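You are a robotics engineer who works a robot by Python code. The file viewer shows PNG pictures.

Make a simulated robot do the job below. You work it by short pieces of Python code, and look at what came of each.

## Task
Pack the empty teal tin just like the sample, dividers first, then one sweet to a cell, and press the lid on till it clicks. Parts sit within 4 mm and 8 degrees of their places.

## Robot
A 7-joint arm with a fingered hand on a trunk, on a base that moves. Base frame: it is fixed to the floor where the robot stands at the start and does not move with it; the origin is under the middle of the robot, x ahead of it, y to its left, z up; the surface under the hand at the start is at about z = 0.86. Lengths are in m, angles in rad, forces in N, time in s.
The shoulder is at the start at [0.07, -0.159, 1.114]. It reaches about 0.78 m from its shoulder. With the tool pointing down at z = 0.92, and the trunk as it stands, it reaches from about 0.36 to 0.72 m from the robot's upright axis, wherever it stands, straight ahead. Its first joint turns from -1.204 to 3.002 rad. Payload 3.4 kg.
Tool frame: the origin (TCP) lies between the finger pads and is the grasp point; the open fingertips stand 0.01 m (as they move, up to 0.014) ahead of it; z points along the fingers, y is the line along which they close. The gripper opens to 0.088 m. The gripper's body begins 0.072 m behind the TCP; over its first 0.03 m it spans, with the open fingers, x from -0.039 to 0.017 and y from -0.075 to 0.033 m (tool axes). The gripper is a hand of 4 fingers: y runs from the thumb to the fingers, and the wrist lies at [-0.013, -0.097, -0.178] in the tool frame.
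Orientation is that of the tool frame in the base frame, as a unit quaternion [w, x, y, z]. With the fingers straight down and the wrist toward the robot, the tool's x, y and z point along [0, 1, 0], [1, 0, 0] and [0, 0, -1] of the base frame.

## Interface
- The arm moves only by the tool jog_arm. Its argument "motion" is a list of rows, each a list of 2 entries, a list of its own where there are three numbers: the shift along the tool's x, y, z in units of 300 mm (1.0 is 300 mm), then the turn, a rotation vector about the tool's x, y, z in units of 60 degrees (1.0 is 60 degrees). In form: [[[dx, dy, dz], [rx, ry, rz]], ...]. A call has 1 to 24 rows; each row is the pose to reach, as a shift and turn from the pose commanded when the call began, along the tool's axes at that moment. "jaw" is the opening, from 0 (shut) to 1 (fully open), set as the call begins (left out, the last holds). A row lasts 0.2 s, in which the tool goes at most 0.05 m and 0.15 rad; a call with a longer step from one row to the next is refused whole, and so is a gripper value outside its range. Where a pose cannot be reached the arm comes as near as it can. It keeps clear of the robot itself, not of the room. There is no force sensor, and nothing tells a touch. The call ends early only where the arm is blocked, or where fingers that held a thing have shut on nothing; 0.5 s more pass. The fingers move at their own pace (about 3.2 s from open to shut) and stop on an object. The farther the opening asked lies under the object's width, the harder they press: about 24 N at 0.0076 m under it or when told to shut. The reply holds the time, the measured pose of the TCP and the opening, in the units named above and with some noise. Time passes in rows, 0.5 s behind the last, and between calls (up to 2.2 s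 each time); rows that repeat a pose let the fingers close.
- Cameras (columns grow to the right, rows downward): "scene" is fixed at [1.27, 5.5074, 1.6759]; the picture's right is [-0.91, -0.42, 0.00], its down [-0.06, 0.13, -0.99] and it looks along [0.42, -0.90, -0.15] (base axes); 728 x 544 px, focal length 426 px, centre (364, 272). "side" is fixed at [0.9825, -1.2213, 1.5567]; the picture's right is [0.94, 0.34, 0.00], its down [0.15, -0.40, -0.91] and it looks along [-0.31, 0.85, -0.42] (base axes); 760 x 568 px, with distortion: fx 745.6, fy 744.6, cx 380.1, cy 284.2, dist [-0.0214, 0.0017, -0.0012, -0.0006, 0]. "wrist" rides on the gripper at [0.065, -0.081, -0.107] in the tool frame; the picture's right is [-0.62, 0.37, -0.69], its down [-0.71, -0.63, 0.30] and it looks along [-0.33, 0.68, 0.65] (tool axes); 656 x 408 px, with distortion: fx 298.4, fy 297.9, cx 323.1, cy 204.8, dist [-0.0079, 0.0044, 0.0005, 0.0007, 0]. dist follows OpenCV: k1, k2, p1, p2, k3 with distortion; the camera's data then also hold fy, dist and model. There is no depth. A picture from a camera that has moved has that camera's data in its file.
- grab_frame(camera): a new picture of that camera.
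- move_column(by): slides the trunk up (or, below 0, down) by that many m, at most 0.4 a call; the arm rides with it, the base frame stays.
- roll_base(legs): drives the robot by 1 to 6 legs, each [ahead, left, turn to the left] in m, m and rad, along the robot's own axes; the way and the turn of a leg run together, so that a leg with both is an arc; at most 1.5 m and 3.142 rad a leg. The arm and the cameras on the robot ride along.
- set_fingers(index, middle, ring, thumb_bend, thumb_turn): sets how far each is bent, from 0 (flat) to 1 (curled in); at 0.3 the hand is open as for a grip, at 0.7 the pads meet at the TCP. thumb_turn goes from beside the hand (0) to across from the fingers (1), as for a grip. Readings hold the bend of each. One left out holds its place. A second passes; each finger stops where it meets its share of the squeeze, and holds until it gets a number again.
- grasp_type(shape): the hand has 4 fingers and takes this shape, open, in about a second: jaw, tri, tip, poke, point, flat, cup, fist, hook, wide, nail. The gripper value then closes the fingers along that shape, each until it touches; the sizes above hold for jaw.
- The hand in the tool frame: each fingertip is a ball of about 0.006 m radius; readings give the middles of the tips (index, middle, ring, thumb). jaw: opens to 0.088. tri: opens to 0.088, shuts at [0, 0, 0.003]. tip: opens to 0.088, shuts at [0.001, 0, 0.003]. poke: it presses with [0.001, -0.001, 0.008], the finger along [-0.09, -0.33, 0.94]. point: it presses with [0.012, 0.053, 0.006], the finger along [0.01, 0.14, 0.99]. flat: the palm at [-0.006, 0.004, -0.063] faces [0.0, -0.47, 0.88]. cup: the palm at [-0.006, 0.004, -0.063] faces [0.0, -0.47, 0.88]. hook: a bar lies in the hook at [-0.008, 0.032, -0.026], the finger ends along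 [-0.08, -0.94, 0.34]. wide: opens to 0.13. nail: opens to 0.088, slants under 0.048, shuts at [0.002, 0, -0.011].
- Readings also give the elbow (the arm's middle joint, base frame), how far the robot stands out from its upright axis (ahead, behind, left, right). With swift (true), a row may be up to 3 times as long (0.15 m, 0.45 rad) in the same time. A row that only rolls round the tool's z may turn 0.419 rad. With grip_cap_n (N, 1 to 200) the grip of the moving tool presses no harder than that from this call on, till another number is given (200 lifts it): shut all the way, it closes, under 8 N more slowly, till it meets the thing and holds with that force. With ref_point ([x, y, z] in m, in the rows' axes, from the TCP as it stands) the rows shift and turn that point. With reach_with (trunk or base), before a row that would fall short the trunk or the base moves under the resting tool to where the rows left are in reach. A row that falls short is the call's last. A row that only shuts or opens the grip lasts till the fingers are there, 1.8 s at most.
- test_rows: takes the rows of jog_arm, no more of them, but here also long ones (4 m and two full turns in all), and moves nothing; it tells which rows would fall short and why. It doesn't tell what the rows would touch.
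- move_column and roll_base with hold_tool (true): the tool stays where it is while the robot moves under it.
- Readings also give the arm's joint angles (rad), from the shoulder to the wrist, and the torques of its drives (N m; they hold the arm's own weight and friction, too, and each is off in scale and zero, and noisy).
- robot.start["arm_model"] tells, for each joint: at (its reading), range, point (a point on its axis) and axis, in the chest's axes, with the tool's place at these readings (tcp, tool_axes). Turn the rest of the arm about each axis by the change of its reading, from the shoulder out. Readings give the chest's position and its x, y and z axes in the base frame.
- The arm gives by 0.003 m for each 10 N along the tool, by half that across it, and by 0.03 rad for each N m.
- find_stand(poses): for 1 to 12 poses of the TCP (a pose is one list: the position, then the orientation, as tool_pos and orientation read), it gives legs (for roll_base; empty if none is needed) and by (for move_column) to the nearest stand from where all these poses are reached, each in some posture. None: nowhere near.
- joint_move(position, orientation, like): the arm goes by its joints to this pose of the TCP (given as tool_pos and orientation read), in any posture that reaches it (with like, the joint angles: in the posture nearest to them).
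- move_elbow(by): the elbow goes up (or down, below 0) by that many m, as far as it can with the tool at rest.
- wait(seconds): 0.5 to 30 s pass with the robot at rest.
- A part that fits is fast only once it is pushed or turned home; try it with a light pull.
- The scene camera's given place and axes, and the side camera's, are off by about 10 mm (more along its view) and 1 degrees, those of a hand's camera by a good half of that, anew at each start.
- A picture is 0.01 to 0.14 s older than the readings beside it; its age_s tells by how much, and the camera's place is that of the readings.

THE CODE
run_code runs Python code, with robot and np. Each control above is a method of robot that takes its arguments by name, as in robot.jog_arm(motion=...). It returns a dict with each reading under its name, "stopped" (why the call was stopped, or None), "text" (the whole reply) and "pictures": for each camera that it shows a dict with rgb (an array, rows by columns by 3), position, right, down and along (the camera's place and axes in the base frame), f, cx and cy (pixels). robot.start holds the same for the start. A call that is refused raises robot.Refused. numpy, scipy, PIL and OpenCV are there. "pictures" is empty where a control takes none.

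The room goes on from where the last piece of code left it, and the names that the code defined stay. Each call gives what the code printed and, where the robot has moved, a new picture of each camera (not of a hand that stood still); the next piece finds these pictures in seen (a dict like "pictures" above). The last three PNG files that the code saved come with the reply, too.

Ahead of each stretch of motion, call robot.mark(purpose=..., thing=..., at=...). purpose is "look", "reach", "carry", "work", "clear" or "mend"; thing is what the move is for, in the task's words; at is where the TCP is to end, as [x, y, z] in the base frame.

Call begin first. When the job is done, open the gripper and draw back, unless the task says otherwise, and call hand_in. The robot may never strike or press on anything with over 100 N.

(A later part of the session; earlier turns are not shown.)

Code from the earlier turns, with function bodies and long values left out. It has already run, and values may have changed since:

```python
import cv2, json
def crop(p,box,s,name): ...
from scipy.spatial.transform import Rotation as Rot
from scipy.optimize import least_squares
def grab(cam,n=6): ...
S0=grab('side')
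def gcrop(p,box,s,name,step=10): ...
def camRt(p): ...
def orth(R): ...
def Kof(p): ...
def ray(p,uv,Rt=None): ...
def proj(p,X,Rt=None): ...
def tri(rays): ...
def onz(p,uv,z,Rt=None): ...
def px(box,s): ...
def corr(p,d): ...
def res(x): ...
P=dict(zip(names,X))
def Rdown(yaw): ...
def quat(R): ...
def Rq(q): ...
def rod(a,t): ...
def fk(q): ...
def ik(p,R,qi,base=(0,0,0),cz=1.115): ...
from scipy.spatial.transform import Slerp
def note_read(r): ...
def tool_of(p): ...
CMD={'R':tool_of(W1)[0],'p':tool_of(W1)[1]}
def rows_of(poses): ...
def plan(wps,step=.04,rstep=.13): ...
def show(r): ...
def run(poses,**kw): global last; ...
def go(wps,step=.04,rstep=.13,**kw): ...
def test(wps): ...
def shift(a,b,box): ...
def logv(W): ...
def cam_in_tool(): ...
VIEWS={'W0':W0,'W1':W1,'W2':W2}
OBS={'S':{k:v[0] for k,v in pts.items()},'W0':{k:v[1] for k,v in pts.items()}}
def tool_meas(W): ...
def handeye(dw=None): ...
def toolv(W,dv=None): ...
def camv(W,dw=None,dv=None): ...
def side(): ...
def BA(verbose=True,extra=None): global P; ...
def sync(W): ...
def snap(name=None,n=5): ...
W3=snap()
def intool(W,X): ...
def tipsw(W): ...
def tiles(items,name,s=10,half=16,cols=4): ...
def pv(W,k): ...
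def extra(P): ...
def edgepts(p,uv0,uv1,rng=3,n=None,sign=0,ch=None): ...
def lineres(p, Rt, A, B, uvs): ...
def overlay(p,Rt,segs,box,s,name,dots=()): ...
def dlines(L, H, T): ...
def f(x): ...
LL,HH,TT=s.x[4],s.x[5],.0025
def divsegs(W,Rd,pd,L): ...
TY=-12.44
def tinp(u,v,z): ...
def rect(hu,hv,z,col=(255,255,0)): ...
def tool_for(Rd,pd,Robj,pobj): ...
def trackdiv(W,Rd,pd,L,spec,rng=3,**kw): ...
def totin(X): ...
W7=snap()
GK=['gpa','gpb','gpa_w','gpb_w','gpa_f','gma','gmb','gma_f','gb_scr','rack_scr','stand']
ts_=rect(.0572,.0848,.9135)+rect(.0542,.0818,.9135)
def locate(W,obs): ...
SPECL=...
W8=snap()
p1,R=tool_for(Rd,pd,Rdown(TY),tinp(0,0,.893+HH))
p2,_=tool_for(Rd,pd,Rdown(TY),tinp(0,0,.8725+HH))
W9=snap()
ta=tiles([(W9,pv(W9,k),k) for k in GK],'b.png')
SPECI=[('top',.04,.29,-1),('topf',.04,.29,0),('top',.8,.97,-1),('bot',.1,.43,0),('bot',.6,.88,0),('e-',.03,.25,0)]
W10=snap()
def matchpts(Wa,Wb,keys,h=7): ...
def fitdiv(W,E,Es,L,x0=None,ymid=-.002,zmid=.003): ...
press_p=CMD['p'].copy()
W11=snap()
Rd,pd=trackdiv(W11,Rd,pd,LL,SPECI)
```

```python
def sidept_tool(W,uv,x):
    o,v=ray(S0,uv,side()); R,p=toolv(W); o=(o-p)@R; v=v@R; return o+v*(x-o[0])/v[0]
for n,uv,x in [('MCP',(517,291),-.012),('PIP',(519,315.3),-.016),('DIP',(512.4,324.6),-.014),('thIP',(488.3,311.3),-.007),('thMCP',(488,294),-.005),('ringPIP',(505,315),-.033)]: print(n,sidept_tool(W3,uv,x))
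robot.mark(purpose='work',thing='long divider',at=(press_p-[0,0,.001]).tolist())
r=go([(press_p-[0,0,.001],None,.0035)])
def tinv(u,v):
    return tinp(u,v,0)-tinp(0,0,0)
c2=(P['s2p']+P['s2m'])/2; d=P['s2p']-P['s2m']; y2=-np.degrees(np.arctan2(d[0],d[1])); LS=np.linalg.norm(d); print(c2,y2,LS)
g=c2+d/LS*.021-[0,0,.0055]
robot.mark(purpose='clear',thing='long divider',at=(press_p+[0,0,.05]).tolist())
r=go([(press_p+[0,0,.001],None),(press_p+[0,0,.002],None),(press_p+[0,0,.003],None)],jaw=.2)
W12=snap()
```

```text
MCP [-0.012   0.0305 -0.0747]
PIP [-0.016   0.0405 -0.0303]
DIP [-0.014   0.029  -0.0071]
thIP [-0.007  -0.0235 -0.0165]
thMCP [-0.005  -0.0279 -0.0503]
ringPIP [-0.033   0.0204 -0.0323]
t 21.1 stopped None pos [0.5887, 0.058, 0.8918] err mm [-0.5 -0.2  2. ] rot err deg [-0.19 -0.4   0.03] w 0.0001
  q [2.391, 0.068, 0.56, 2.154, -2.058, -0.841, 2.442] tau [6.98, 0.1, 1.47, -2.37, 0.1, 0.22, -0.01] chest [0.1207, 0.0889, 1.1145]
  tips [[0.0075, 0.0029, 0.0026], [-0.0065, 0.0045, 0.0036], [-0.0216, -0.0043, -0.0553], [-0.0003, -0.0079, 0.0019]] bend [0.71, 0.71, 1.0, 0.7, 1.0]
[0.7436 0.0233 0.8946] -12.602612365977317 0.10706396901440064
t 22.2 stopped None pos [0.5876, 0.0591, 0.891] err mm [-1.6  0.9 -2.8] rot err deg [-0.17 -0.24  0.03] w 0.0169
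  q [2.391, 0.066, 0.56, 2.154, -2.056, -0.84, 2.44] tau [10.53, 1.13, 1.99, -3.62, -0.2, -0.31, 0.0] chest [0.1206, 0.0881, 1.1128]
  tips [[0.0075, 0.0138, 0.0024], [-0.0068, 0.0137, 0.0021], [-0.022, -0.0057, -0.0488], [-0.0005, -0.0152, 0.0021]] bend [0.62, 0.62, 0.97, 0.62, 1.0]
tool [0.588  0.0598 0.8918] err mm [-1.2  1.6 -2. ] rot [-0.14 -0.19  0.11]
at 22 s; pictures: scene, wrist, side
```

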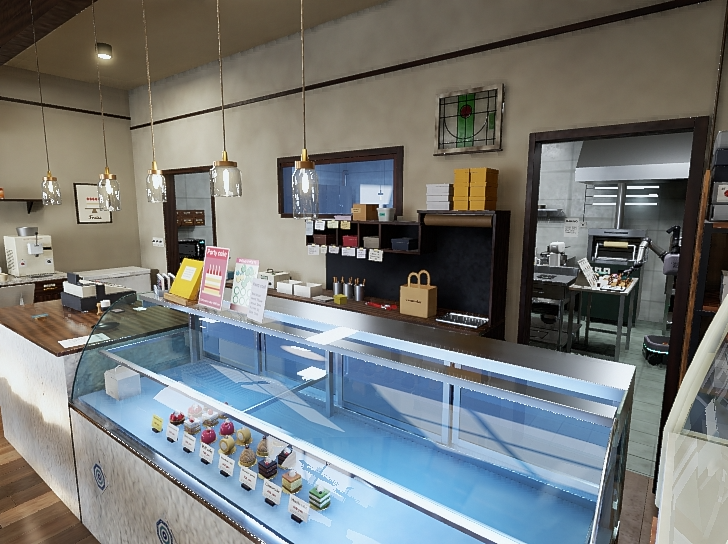

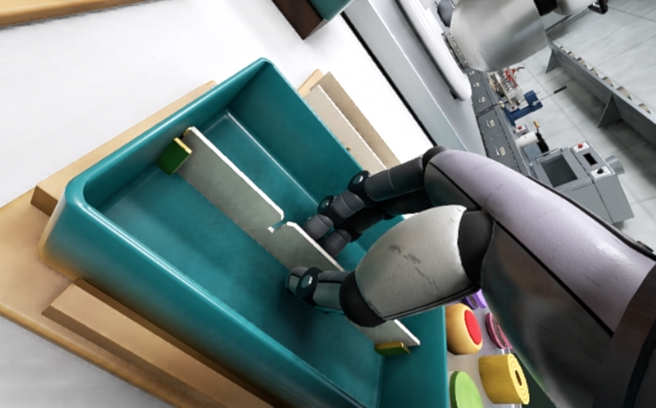

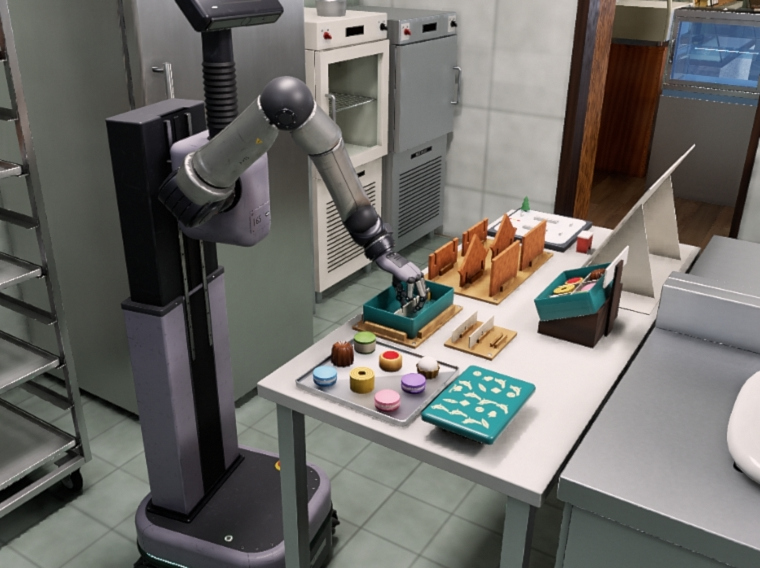

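```python
sync(W12)
robot.mark(purpose='reach',thing='short divider',at=g.tolist())
p0=CMD['p'].copy()
r=go([(p0+[0,0,.02],None),(p0+[.005,0,.05],None),([.64,.052,.95],Rdown(y2)),([g[0]-.015,g[1],.945],None),(g+[0,0,.024],None,.02)])
W13=snap()
ta=tiles([(W13,pv(W13,k),k) for k in ('rack_scr','s1p','s1m','s2p','s2m','stand','gb_scr','scr_pp')],'b.png')
```

```text
t 24.7 stopped None pos [0.7504, 0.0436, 0.9124] err mm [ 2.2 -0.2 -0.7] rot err deg [-0.07  0.09 -0.15] w 0.0176
  q [2.122, 0.113, 0.571, 1.374, -1.482, -0.693, 1.45] tau [14.05, 0.01, 2.54, -4.7, -0.26, 0.18, 0.07] chest [0.1209, 0.0881, 1.1128]
  tips [[0.0075, 0.0138, 0.0024], [-0.0082, 0.0144, 0.0042], [-0.0216, -0.0056, -0.0474], [-0.0005, -0.0152, 0.0021]] bend [0.62, 0.62, 0.95, 0.62, 1.0]
tool [0.7504 0.0439 0.9131] err mm [2.2 0.1 0. ] rot [ 0.05  0.14 -0.16]
at 25 s; pictures: scene, wrist, side, b.png
```

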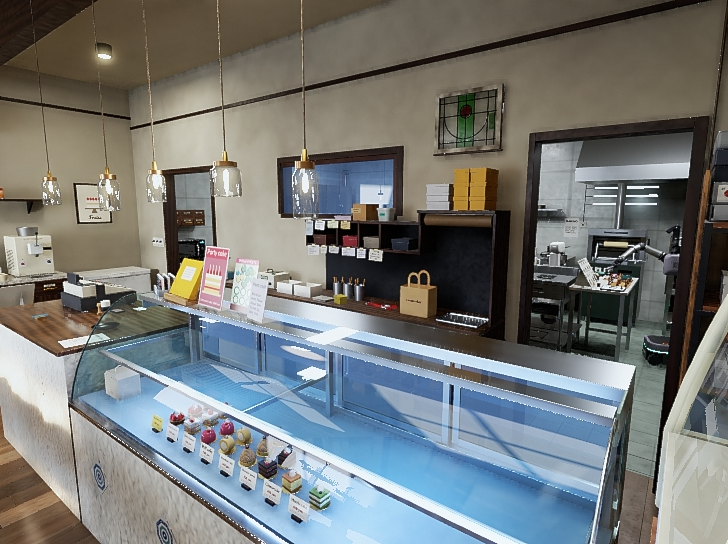

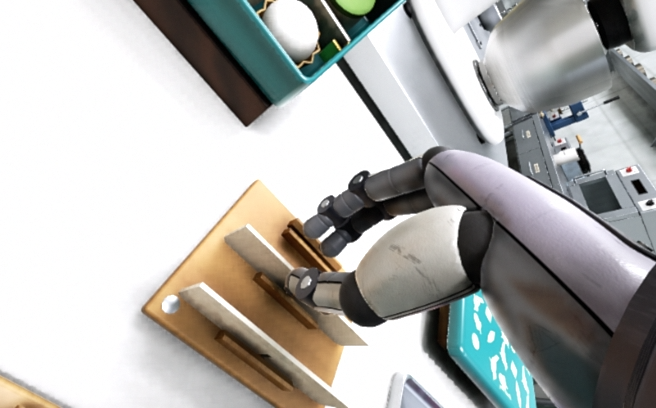

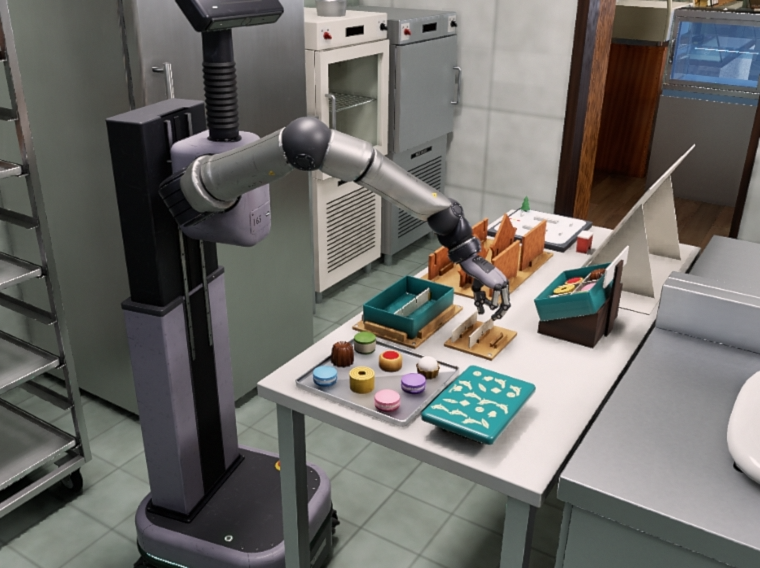

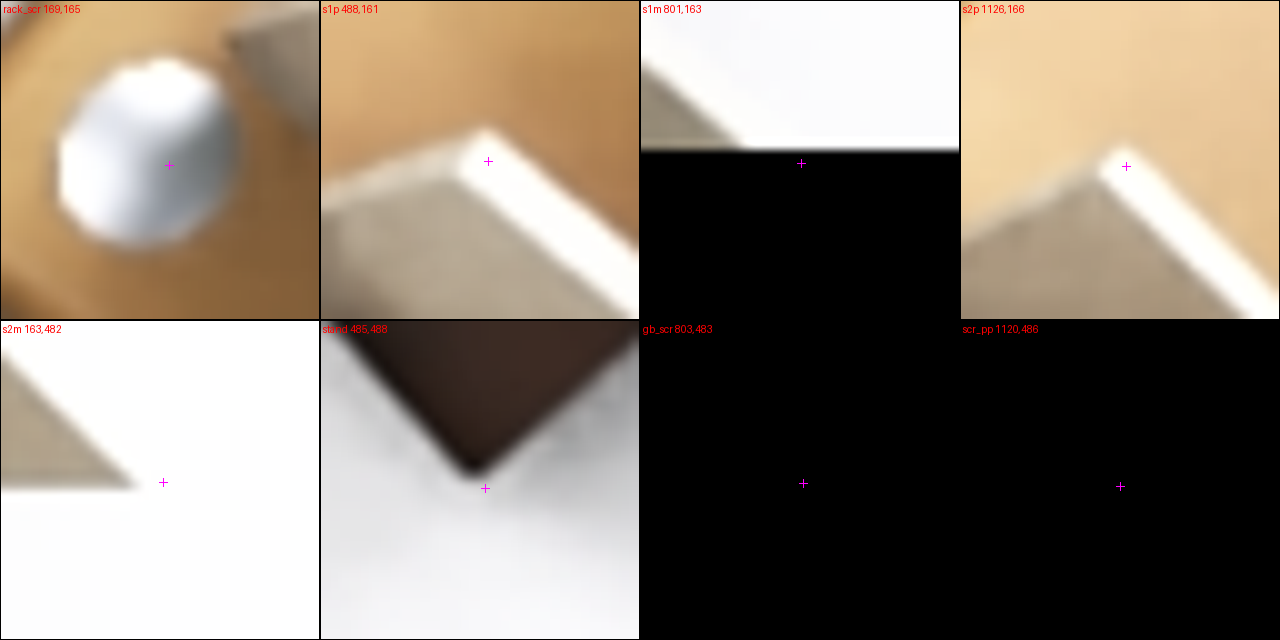

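```python
locate(W13,{'rack_scr':ta(150,154),'s1p':ta(469,150),'s2p':ta(1110,157),'s2m':ta(152,476),'stand':ta(473,484)})
sync(W13)
g2=g+tinv(.001,0)
r=go([(g2+[0,0,.012],Rdown(y2),.013),(g2,None,.012)])
r=go([(g2,None)],jaw=0,grip_cap_n=7)
W14=snap()
robot.mark(purpose='carry',thing='short divider',at=tinp(-.021,.0275,.894).tolist())
r=go([(g2+[0,0,.016],None,.008),(g2+[0,0,.04],None,.024)])
W15=snap()
SPECS=[('top',.03,.25,-1),('top',.8,.97,-1),('bot',.06,.22,0),('bot',.65,.92,0),('e+',.15,.75,0),('e-',.15,.75,0)]
Rd,pd=Rot.from_rotvec(np.radians([3,0,-1])).as_matrix(),np.array([-.021,-.001,-.0055])
Rd,pd=trackdiv(W15,Rd,pd,LS,SPECS,rng=5)
overlay(W15,camv(W15),divsegs(W15,Rd,pd,LS),(200,160,440,380),5,'a.png',np.vstack([e for k,e in W15['E']]))
```

```text
dv [ 0.2 -0.6  0.3 -0.2 -0.8  0.4] res px 0.18 tool [0.7502 0.0431 0.9135]
t 25.5 stopped None pos [0.7491, 0.0442, 0.8889] err mm [-0.1  0.6 -0.2] rot err deg [ 0.09  0.07 -0.15] w 0.0176
  q [2.084, 0.089, 0.532, 1.372, -1.524, -0.649, 1.517] tau [13.62, -0.28, 2.2, -4.94, -0.3, 0.14, 0.04] chest [0.1211, 0.0881, 1.1128]
  tips [[0.0075, 0.0138, 0.0024], [-0.0082, 0.0144, 0.0042], [-0.0216, -0.0056, -0.0474], [-0.0005, -0.0152, 0.0021]] bend [0.62, 0.62, 0.95, 0.62, 1.0]
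t 27.2 stopped None pos [0.7488, 0.044, 0.8887] err mm [-0.4  0.4 -0.4] rot err deg [-0.07  0.09 -0.15] w 0.0
  q [2.084, 0.089, 0.532, 1.374, -1.525, -0.648, 1.518] tau [14.1, 0.34, 2.21, -4.49, -0.16, 0.05, 0.01] chest [0.121, 0.0881, 1.1128]
  tips [[0.0072, 0.0038, 0.0037], [-0.0078, 0.004, 0.0025], [-0.0215, -0.0056, -0.0498], [-0.0002, -0.0055, 0.0018]] bend [0.7, 0.7, 0.98, 0.69, 1.0]
tool [0.7489 0.0435 0.8887] err mm [-0.2 -0.1 -0.4] rot [ 0.04  0.1  -0.13]
t 28.4 stopped None pos [0.7487, 0.044, 0.9284] err mm [-0.5  0.4 -0.7] rot err deg [-0.07  0.09 -0.15] w 0.0
  q [2.164, 0.117, 0.569, 1.389, -1.438, -0.702, 1.419] tau [14.48, 0.89, 3.01, -5.13, -0.11, 0.02, -0.08] chest [0.1209, 0.0881, 1.1128]
  tips [[0.0072, 0.0038, 0.0037], [-0.0078, 0.004, 0.0025], [-0.0212, -0.0036, -0.0554], [-0.0002, -0.0055, 0.0018]] bend [0.7, 0.71, 1.0, 0.69, 1.0]
tool [0.7489 0.043  0.9299] err mm [-0.3 -0.5  0.8] rot [-0.05  0.09 -0.1 ]
div in tool mm [-19.8  -0.2  -6.6] deg [ 4.7 -0.   0.6] sd [0.2 0.5 0.6] [0.4 0.4 0.3] cost 1.53
div in tool mm [-19.7  -0.4  -6.8] deg [4.6 0.1 0.5] sd [0.2 0.5 0.6] [0.4 0.4 0.3] cost 0.98
ends in tin mm: top [array([161. ,  54.4, 936.7]), array([159.5, -52.6, 936.6])] bottom [array([158.9,  54.4, 911.3]), array([157.4, -52.6, 911.3])]
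at 28 s; pictures: scene, wrist, side, a.png
```

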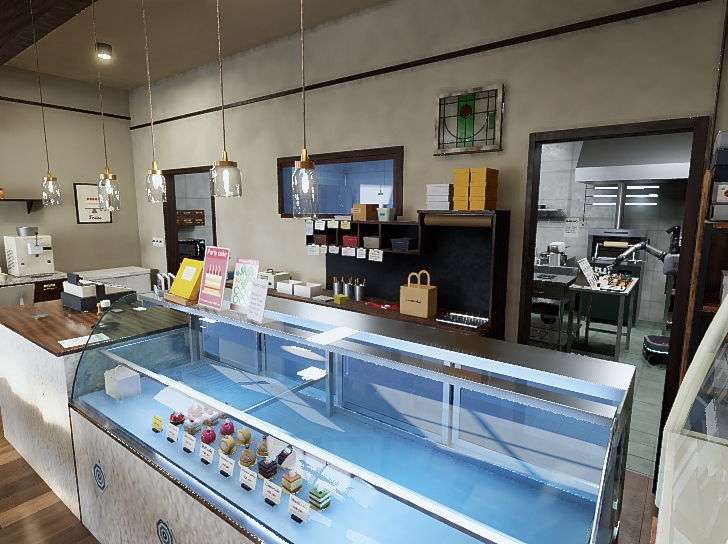

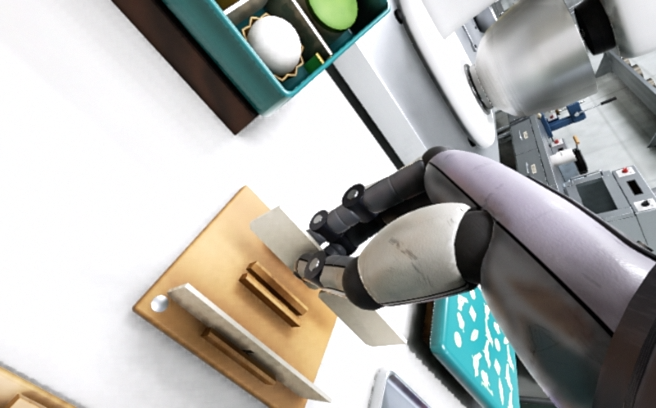

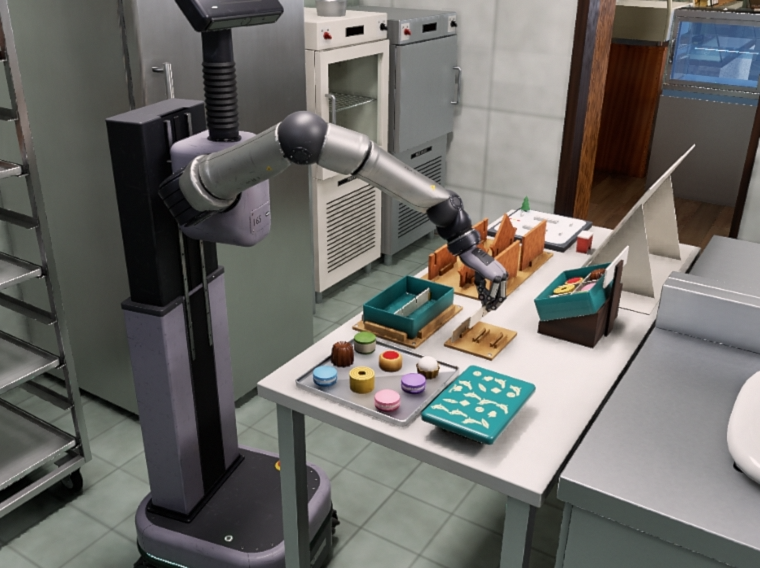

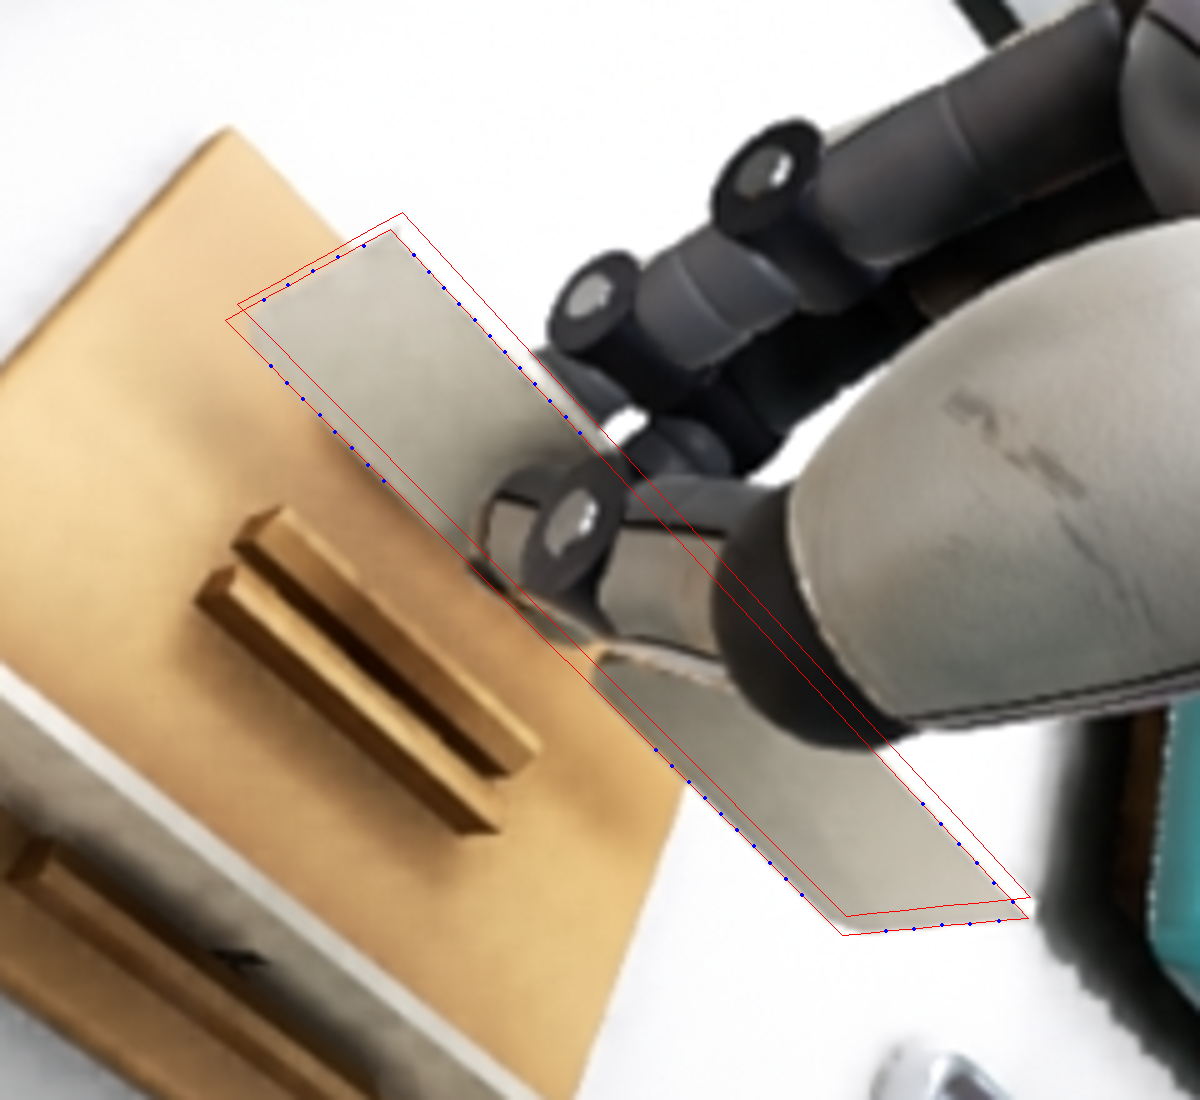

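```python
def onplane_u(W,uv,u):
    o,v=ray(W,uv,camv(W)); n=tinv(1,0); return totin(o+v*(((tinp(u,0,0)-o)@n)/(v@n)))
a45=px((120,80),4.5)
print('notch bottom',onplane_u(W9,a45(663,679),-.0007))
p1,R=tool_for(Rd,pd,Rdown(TY+90),tinp(0,.0273,.923+HH))
Rm=Slerp([0,1],Rot.from_matrix([CMD['R'],R]))
wps=[([.735,.05,.96],Rm(.12).as_matrix()),([.61,.082,.962],Rm(.85).as_matrix()),(p1,R,.02)]
ps=plan(wps); print(len(ps)); t=robot.test_rows(motion=rows_of(ps)); print(t['text'])
if 'every row is in reach' in t['text']:
    r=run(ps)
    W16=snap(); Rd,pd=trackdiv(W16,Rd,pd,LS,SPECS,rng=4)
    overlay(W16,camv(W16),divsegs(W16,Rd,pd,LS)+ts_,(100,120,460,408),4,'a.png',np.vstack([e for k,e in W16['E']]))
    ta=tiles([(W16,pv(W16,k),k) for k in ('gpa','gpb','gpa_w','gpa_f','gb_scr','scr_pp','rack_scr','stand')],'b.png')
```

```text
notch bottom [-0.0007  0.0269  0.8864]
14
every row is in reach
fingertips at the last pose, as now bent (base frame): [[0.567, 0.094, 0.938], [0.582, 0.091, 0.939], [0.592, 0.076, 0.996], [0.572, 0.082, 0.939]]
t 31.7 stopped None pos [0.5731, 0.0894, 0.9417] err mm [-1.2  0.1  0. ] rot err deg [-0.03  0.15  0.2 ] w 0.0
  q [1.962, 0.789, 1.093, 1.925, -1.016, -0.635, -0.541] tau [10.52, -0.91, 5.94, -2.24, 0.29, 0.29, 0.01] chest [0.1221, 0.0865, 1.1155]
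  tips [[0.0078, 0.0041, 0.0033], [-0.0078, 0.004, 0.0025], [-0.0214, -0.0038, -0.0544], [-0.0002, -0.0055, 0.0018]] bend [0.7, 0.71, 1.0, 0.69, 1.0]
tool [0.5735 0.0889 0.9412] err mm [-0.9 -0.3 -0.5] rot [-0.1   0.06  0.17]
div in tool mm [-19.8   0.   -6.3] deg [ 5.6  0.2 -0.1] sd [0.2 0.5 0.6] [0.4 0.4 0.3] cost 0.61
div in tool mm [-19.8   0.1  -6.3] deg [ 5.6  0.2 -0.1] sd [0.2 0.5 0.6] [0.4 0.4 0.3] cost 0.49
ends in tin mm: top [array([-54.1,  26.6, 947.6]), array([ 52.9,  28.1, 947.4])] bottom [array([-54.2,  26.1, 922.2]), array([ 52.9,  27.6, 922. ])]
at 32 s; pictures: scene, wrist, side, a.png, b.png
```

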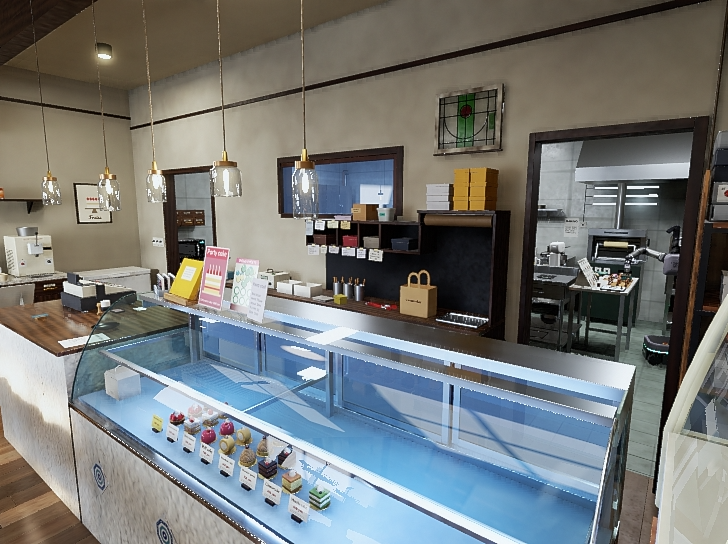

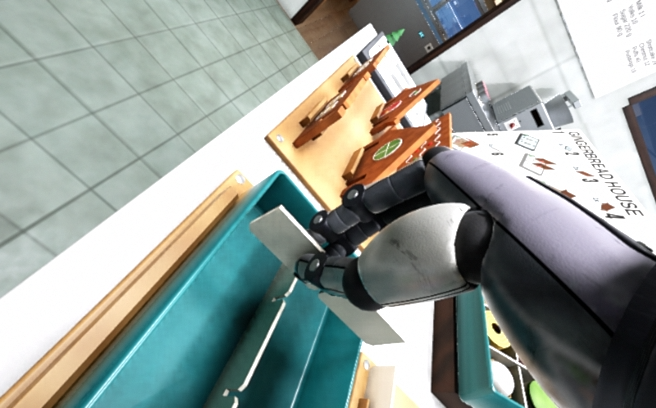

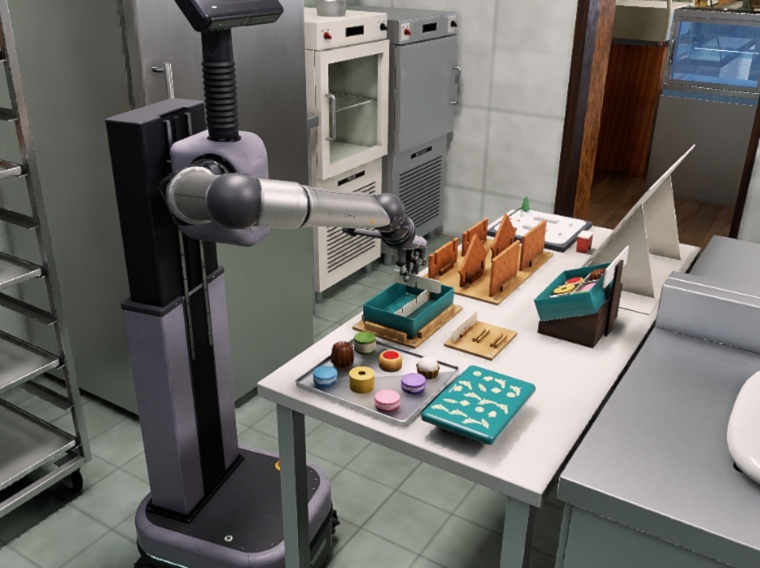

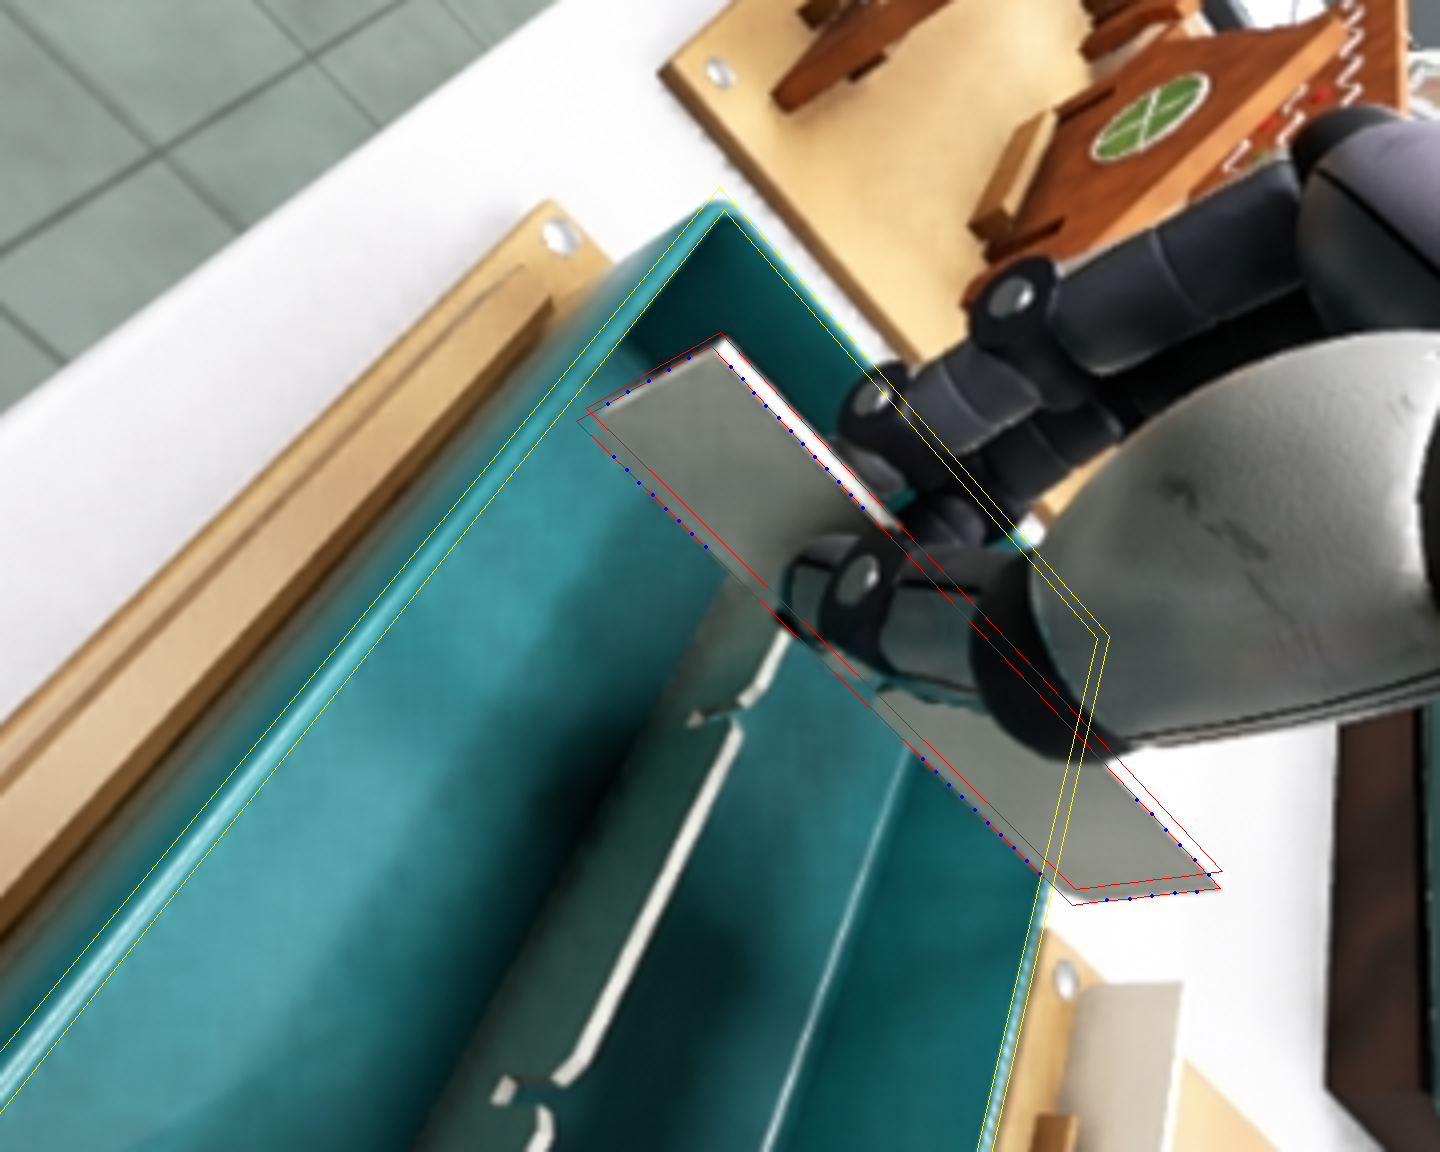

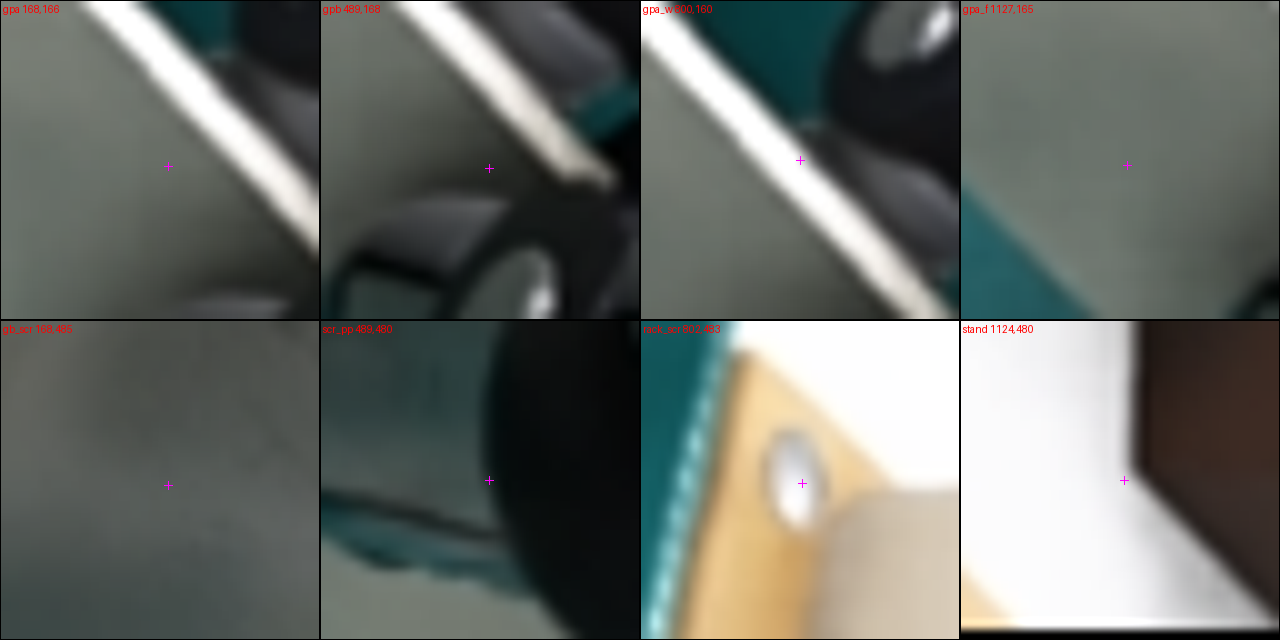

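```python
NB1=tinp(-.0005,.0269,.8864);NB2=tinp(-.0005,-.0269,.8864)
tb=tiles([(W12,pv(W12,NB1),'W12 nb1'),(W16,pv(W16,NB1),'W16 nb1'),(W16,pv(W16,NB2),'W16 nb2'),(W16,pv(W16,'s1p'),'s1p'),(W12,pv(W12,tinp(0,.081,.8995)),'W12 end+'),(W12,pv(W12,tinp(0,-.081,.8995)),'W12 end-')],'a.png',12,18,3)
print([totin(P[k]) for k in ('scr_mm','scr_pm','scr_pp')])
overlay(W16['side'],side(),divsegs(W16,Rd,pd,LS),(345,240,475,355),10,'b.png')
```

```text
[array([-0.0652, -0.0925,  0.8699]), array([ 0.0645, -0.0917,  0.8701]), array([0.0646, 0.0932, 0.87  ])]
at 32 s; pictures: a.png, b.png
```

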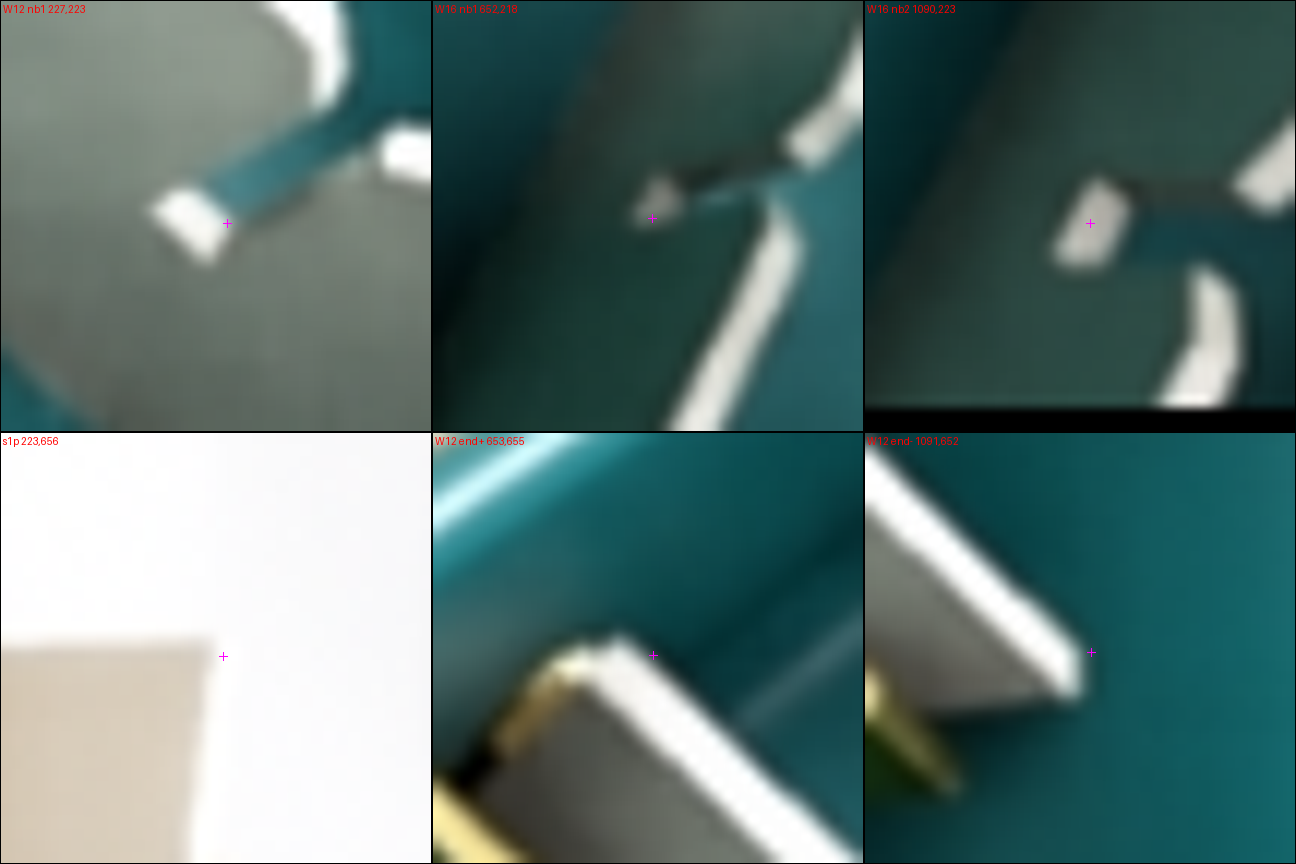

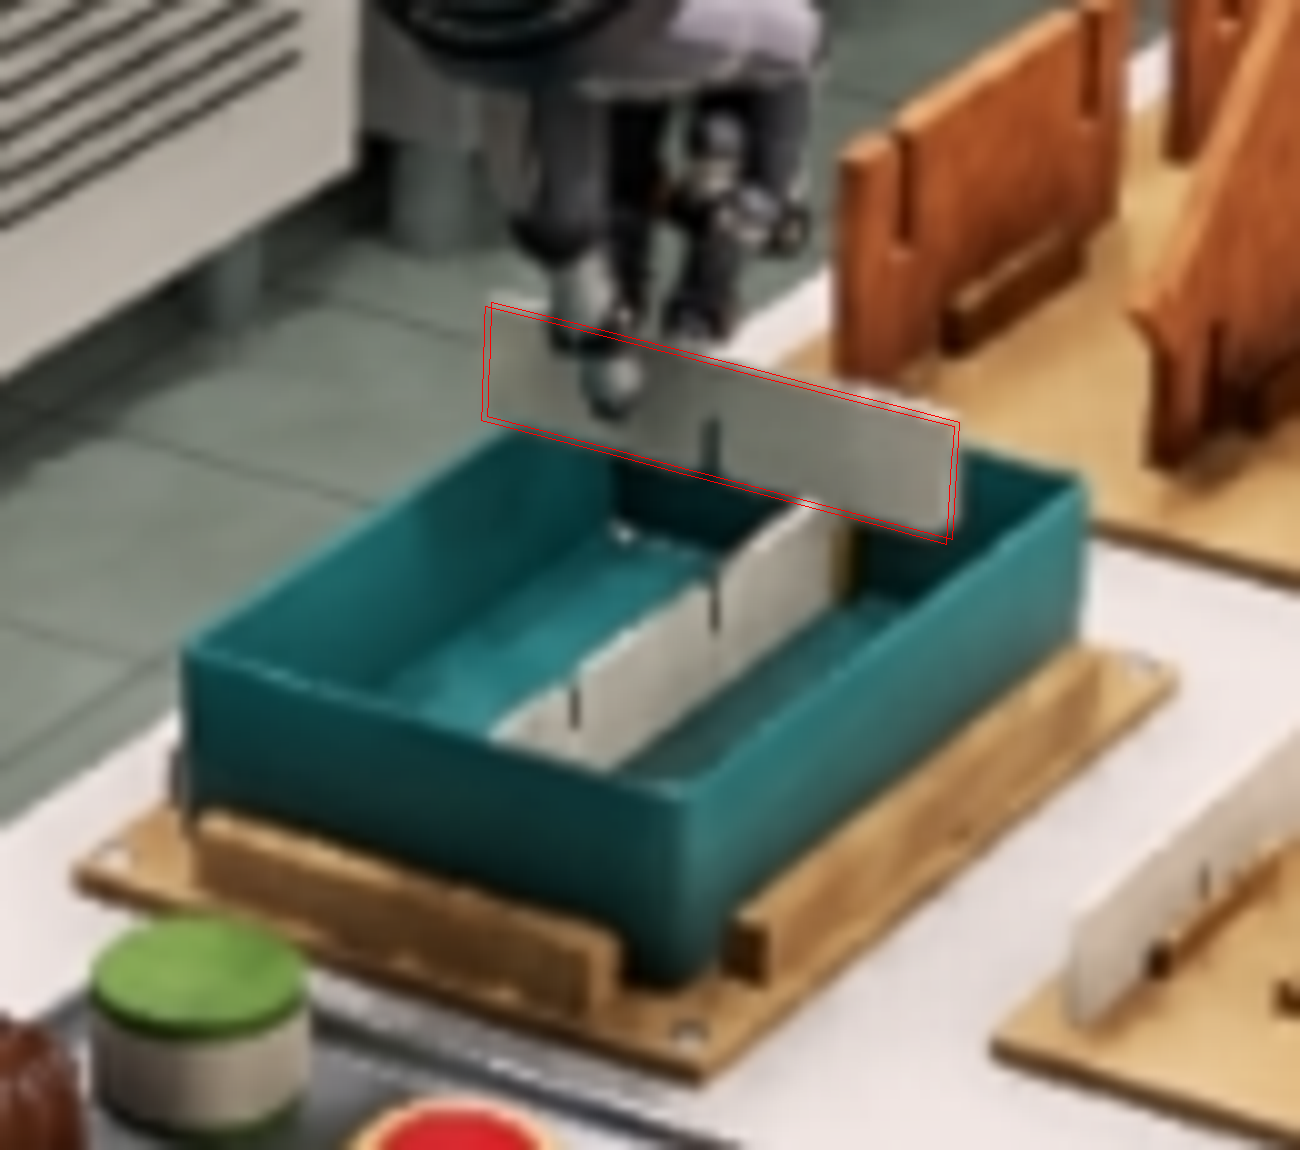

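```python
locate(W12,matchpts(W9,W12,W9['obs']))
for n,W in (('W7',W7),('W8',W8),('W9',W9),('W12',W12),('W13',W13)):
    VIEWS[n]=W; OBS[n]=dict(W['obs'])
OBS['W12'].update({'nb1':tb(194,224)})
VIEWS['W16']=W16; a4=px((100,120),4); s10=px((345,240),10)
OBS['W16']={'rack_scr':ta(795,479),'stand':ta(1130,469),'s1p':tb(226,641),'nb1':tb(657,201),'nb2':tb(1092,222),'scr_mp':a4(561,236),'gb_scr2':a4(720,72)}
OBS['S'].update({'nb1':s10(715,633),'nb2':s10(574,731)})
BA(False,extra)
gp=(P['gpa']+P['gpb'])/2; gm=(P['gma']+P['gmb'])/2; d=gp-gm
TC=(gp+gm)/2; print(TC); TC[2]=0; TY=-np.degrees(np.arctan2(d[0],d[1])); print(TY)
for k in ('nb1','nb2','gpa_f','gma_f','tin_mm','tin_pp','scr_mm','scr_pp','s1p','s1m'): print(k,totin(P[k]))
P['scr_mp']=onz(W16,OBS['W16']['scr_mp'],P['scr_pp'][2],camv(W16)); P['gb_scr2']=onz(W16,OBS['W16']['gb_scr2'],P['scr_pp'][2],camv(W16)); print(totin(P['scr_mp']))
W16['obs']=OBS['W16']
Rd,pd=trackdiv(W16,Rd,pd,LS,SPECS)
overlay(W16['side'],side(),divsegs(W16,Rd,pd,LS),(345,240,475,355),10,'b.png')
```

```text
dv [-1.3  1.6  0.6  0.4 -1.4  0.8] res px 0.73 tool [0.5884 0.0584 0.8926]
cost 55.53888543033379 ds [ 0.0034  0.0103 -0.0091 -0.0039 -0.0026 -0.0022] dw [-0.0009  0.013   0.0034 -0.0026  0.002  -0.0008] sd dw [0.0021 0.0019 0.0018 0.0004 0.0004 0.0007]
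W0 [-0.   0.1  1.   0.1  0.  -0.1]
W1 [-2.5 -0.6  0.8  0.2 -0.4  0.7]
W2 [ 0.5  0.7 -0.8 -0.6  0.6 -1. ]
W3 [ 0.2  0.5  0.2 -0.2 -0.2 -0.3]
W4 [ 0.8 -0.9 -0.4  0.5  0.8 -0. ]
W5 [ 0.  -0.3 -0.5 -0.  -0.1 -0.4]
W6 [ 0.4  0.  -0.6  0.2  0.9 -0.1]
W7 [ 0.1 -0.2 -0.1 -0.9 -0.1  0. ]
W8 [ 0.   0.1  0.2 -0.3 -0.1  0.5]
W9 [-0.   0.   0.3  0.3  0.1  0.2]
W12 [-0.8  0.2  0.2  0.5 -0.7  0.3]
W13 [ 0.1 -0.4 -0.  -0.1 -0.5  0.2]
W16 [-0.   0.3 -0.4  0.2 -0.1 -0.1]
S rms 0.22 []
W0 rms 0.34 [('s1p', array([-0.9, -1.1])), ('tray_pp', array([ 0.5, -1.2]))]
W1 rms 0.22 []
W2 rms 0.32 []
W3 rms 0.22 []
W4 rms 0.15 []
W5 rms 0.1 []
W6 rms 0.16 []
W7 rms 0.15 []
W8 rms 0.09 []
W9 rms 0.07 []
W12 rms 0.16 []
W13 rms 0.1 []
W16 rms 0.23 []
tips [[-0.9, 1.1], [0.3, -0.4], [-0.7, -0.3], [1.3, 0.1], [-0.1, -0.2], [0.2, 0.1], [1.0, 0.0], [-0.9, -0.4]]
[0.5876 0.0582 0.8926]
-12.574111069944758
nb1 [-0.0009  0.0269  0.8865]
nb2 [-0.0008 -0.0278  0.8871]
gpa_f [-0.0056  0.0746  0.873 ]
gma_f [-0.0054 -0.0747  0.873 ]
tin_mm [-0.0556 -0.0833  0.9138]
tin_pp [0.0546 0.0837 0.9139]
scr_mm [-0.0653 -0.093   0.8692]
scr_pp [0.0644 0.0933 0.8694]
s1p [0.124  0.0536 0.8941]
s1m [ 0.1239 -0.0534  0.8939]
[-0.0648  0.0922  0.8694]
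div in tool mm [-19.8  -0.   -6.3] deg [5.6 0.2 0. ] sd [0.2 0.5 0.6] [0.4 0.4 0.3] cost 0.52
div in tool mm [-19.8  -0.   -6.3] deg [5.6 0.2 0. ] sd [0.2 0.5 0.6] [0.4 0.4 0.3] cost 0.52
ends in tin mm: top [array([-54. ,  25.9, 947.5]), array([ 53. ,  27.4, 947.2])] bottom [array([-54.1,  25.4, 922.1]), array([ 52.9,  26.9, 921.8])]
at 32 s; pictures: b.png
```

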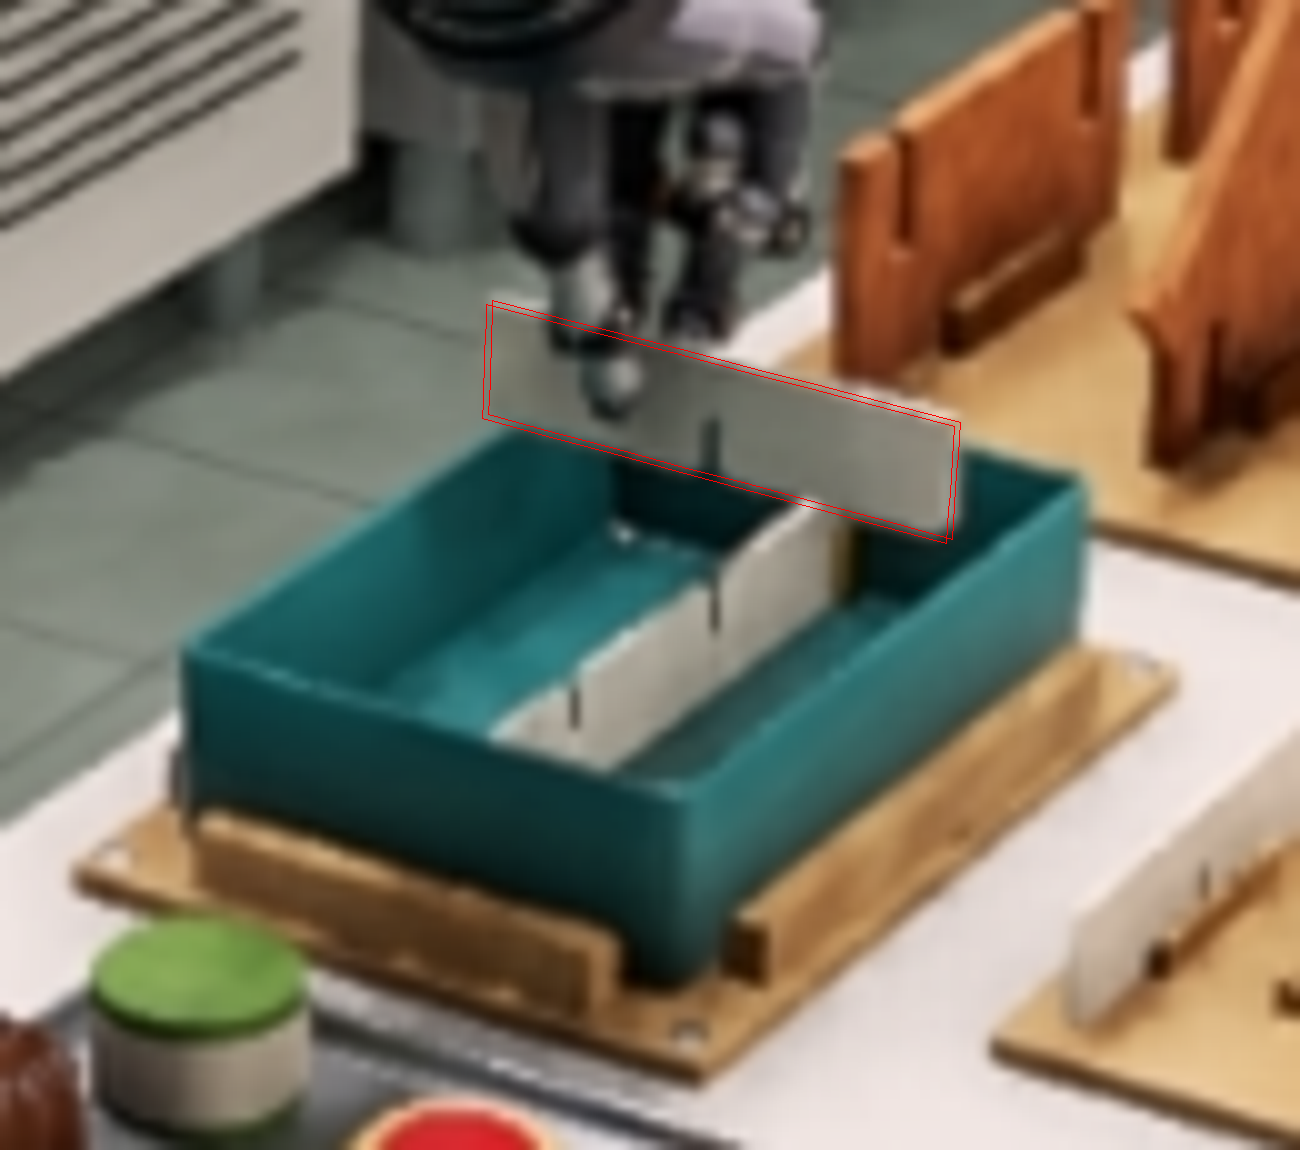

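```python
sync(W16)
Rs=Rdown(TY+90)
p1,R=tool_for(Rd,pd,Rs,tinp(-.0003,.027,.917+HH)); p2,_=tool_for(Rd,pd,Rs,tinp(-.0003,.027,.9005+HH))
r=go([(p1,R,.004),(p2,R,.005)],rstep=.05)
W17=snap(); o=matchpts(W16,W17,['rack_scr','stand','nb2','scr_mp','gb_scr2']); print(o.keys()); locate(W17,o); Rd,pd=trackdiv(W17,Rd,pd,LS,SPECS)
ts_=rect(.0572,.0848,.9135)+rect(.0542,.0818,.9135)
overlay(W17,camv(W17),divsegs(W17,Rd,pd,LS)+ts_,(180,120,460,408),4.5,'a.png',np.vstack([e for k,e in W17['E']]))
overlay(W17['side'],side(),divsegs(W17,Rd,pd,LS),(345,240,475,355),10,'b.png')
```

```text
t 33.2 stopped None pos [0.5727, 0.089, 0.9197] err mm [-1.4 -0.6  0.1] rot err deg [0.28 0.01 0.04] w 0.0
  q [1.904, 0.799, 1.084, 1.932, -1.059, -0.572, -0.541] tau [10.57, -0.91, 5.02, -1.74, 0.13, 0.47, 0.04] chest [0.1219, 0.0866, 1.1153]
  tips [[0.0078, 0.0041, 0.0033], [-0.0078, 0.004, 0.0025], [-0.0214, -0.0038, -0.0544], [-0.0002, -0.0055, 0.0018]] bend [0.7, 0.71, 1.0, 0.69, 1.0]
tool [0.573  0.089  0.9202] err mm [-1.1 -0.6  0.6] rot [ 0.26  0.02 -0.02]
dict_keys(['stand', 'nb2', 'scr_mp', 'gb_scr2'])
dv [-0.5 -0.  -2.9  1.2  0.1 -0.2] res px 0.28 tool [0.5741 0.089  0.92  ]
div in tool mm [-19.5  -0.9  -6.7] deg [ 5.2  0.4 -0.3] sd [0.3 0.5 0.6] [0.4 0.4 0.3] cost 85.9
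div in tool mm [-19.   -1.2  -6.6] deg [ 5.   0.2 -0.5] sd [0.2 0.5 0.6] [0.4 0.4 0.3] cost 12.6
ends in tin mm: top [array([-54.4,  25. , 926.6]), array([ 52.6,  25.6, 926.5])] bottom [array([-54.5,  25.3, 901.2]), array([ 52.6,  25.9, 901. ])]
at 33 s; pictures: scene, wrist, side, a.png, b.png
```

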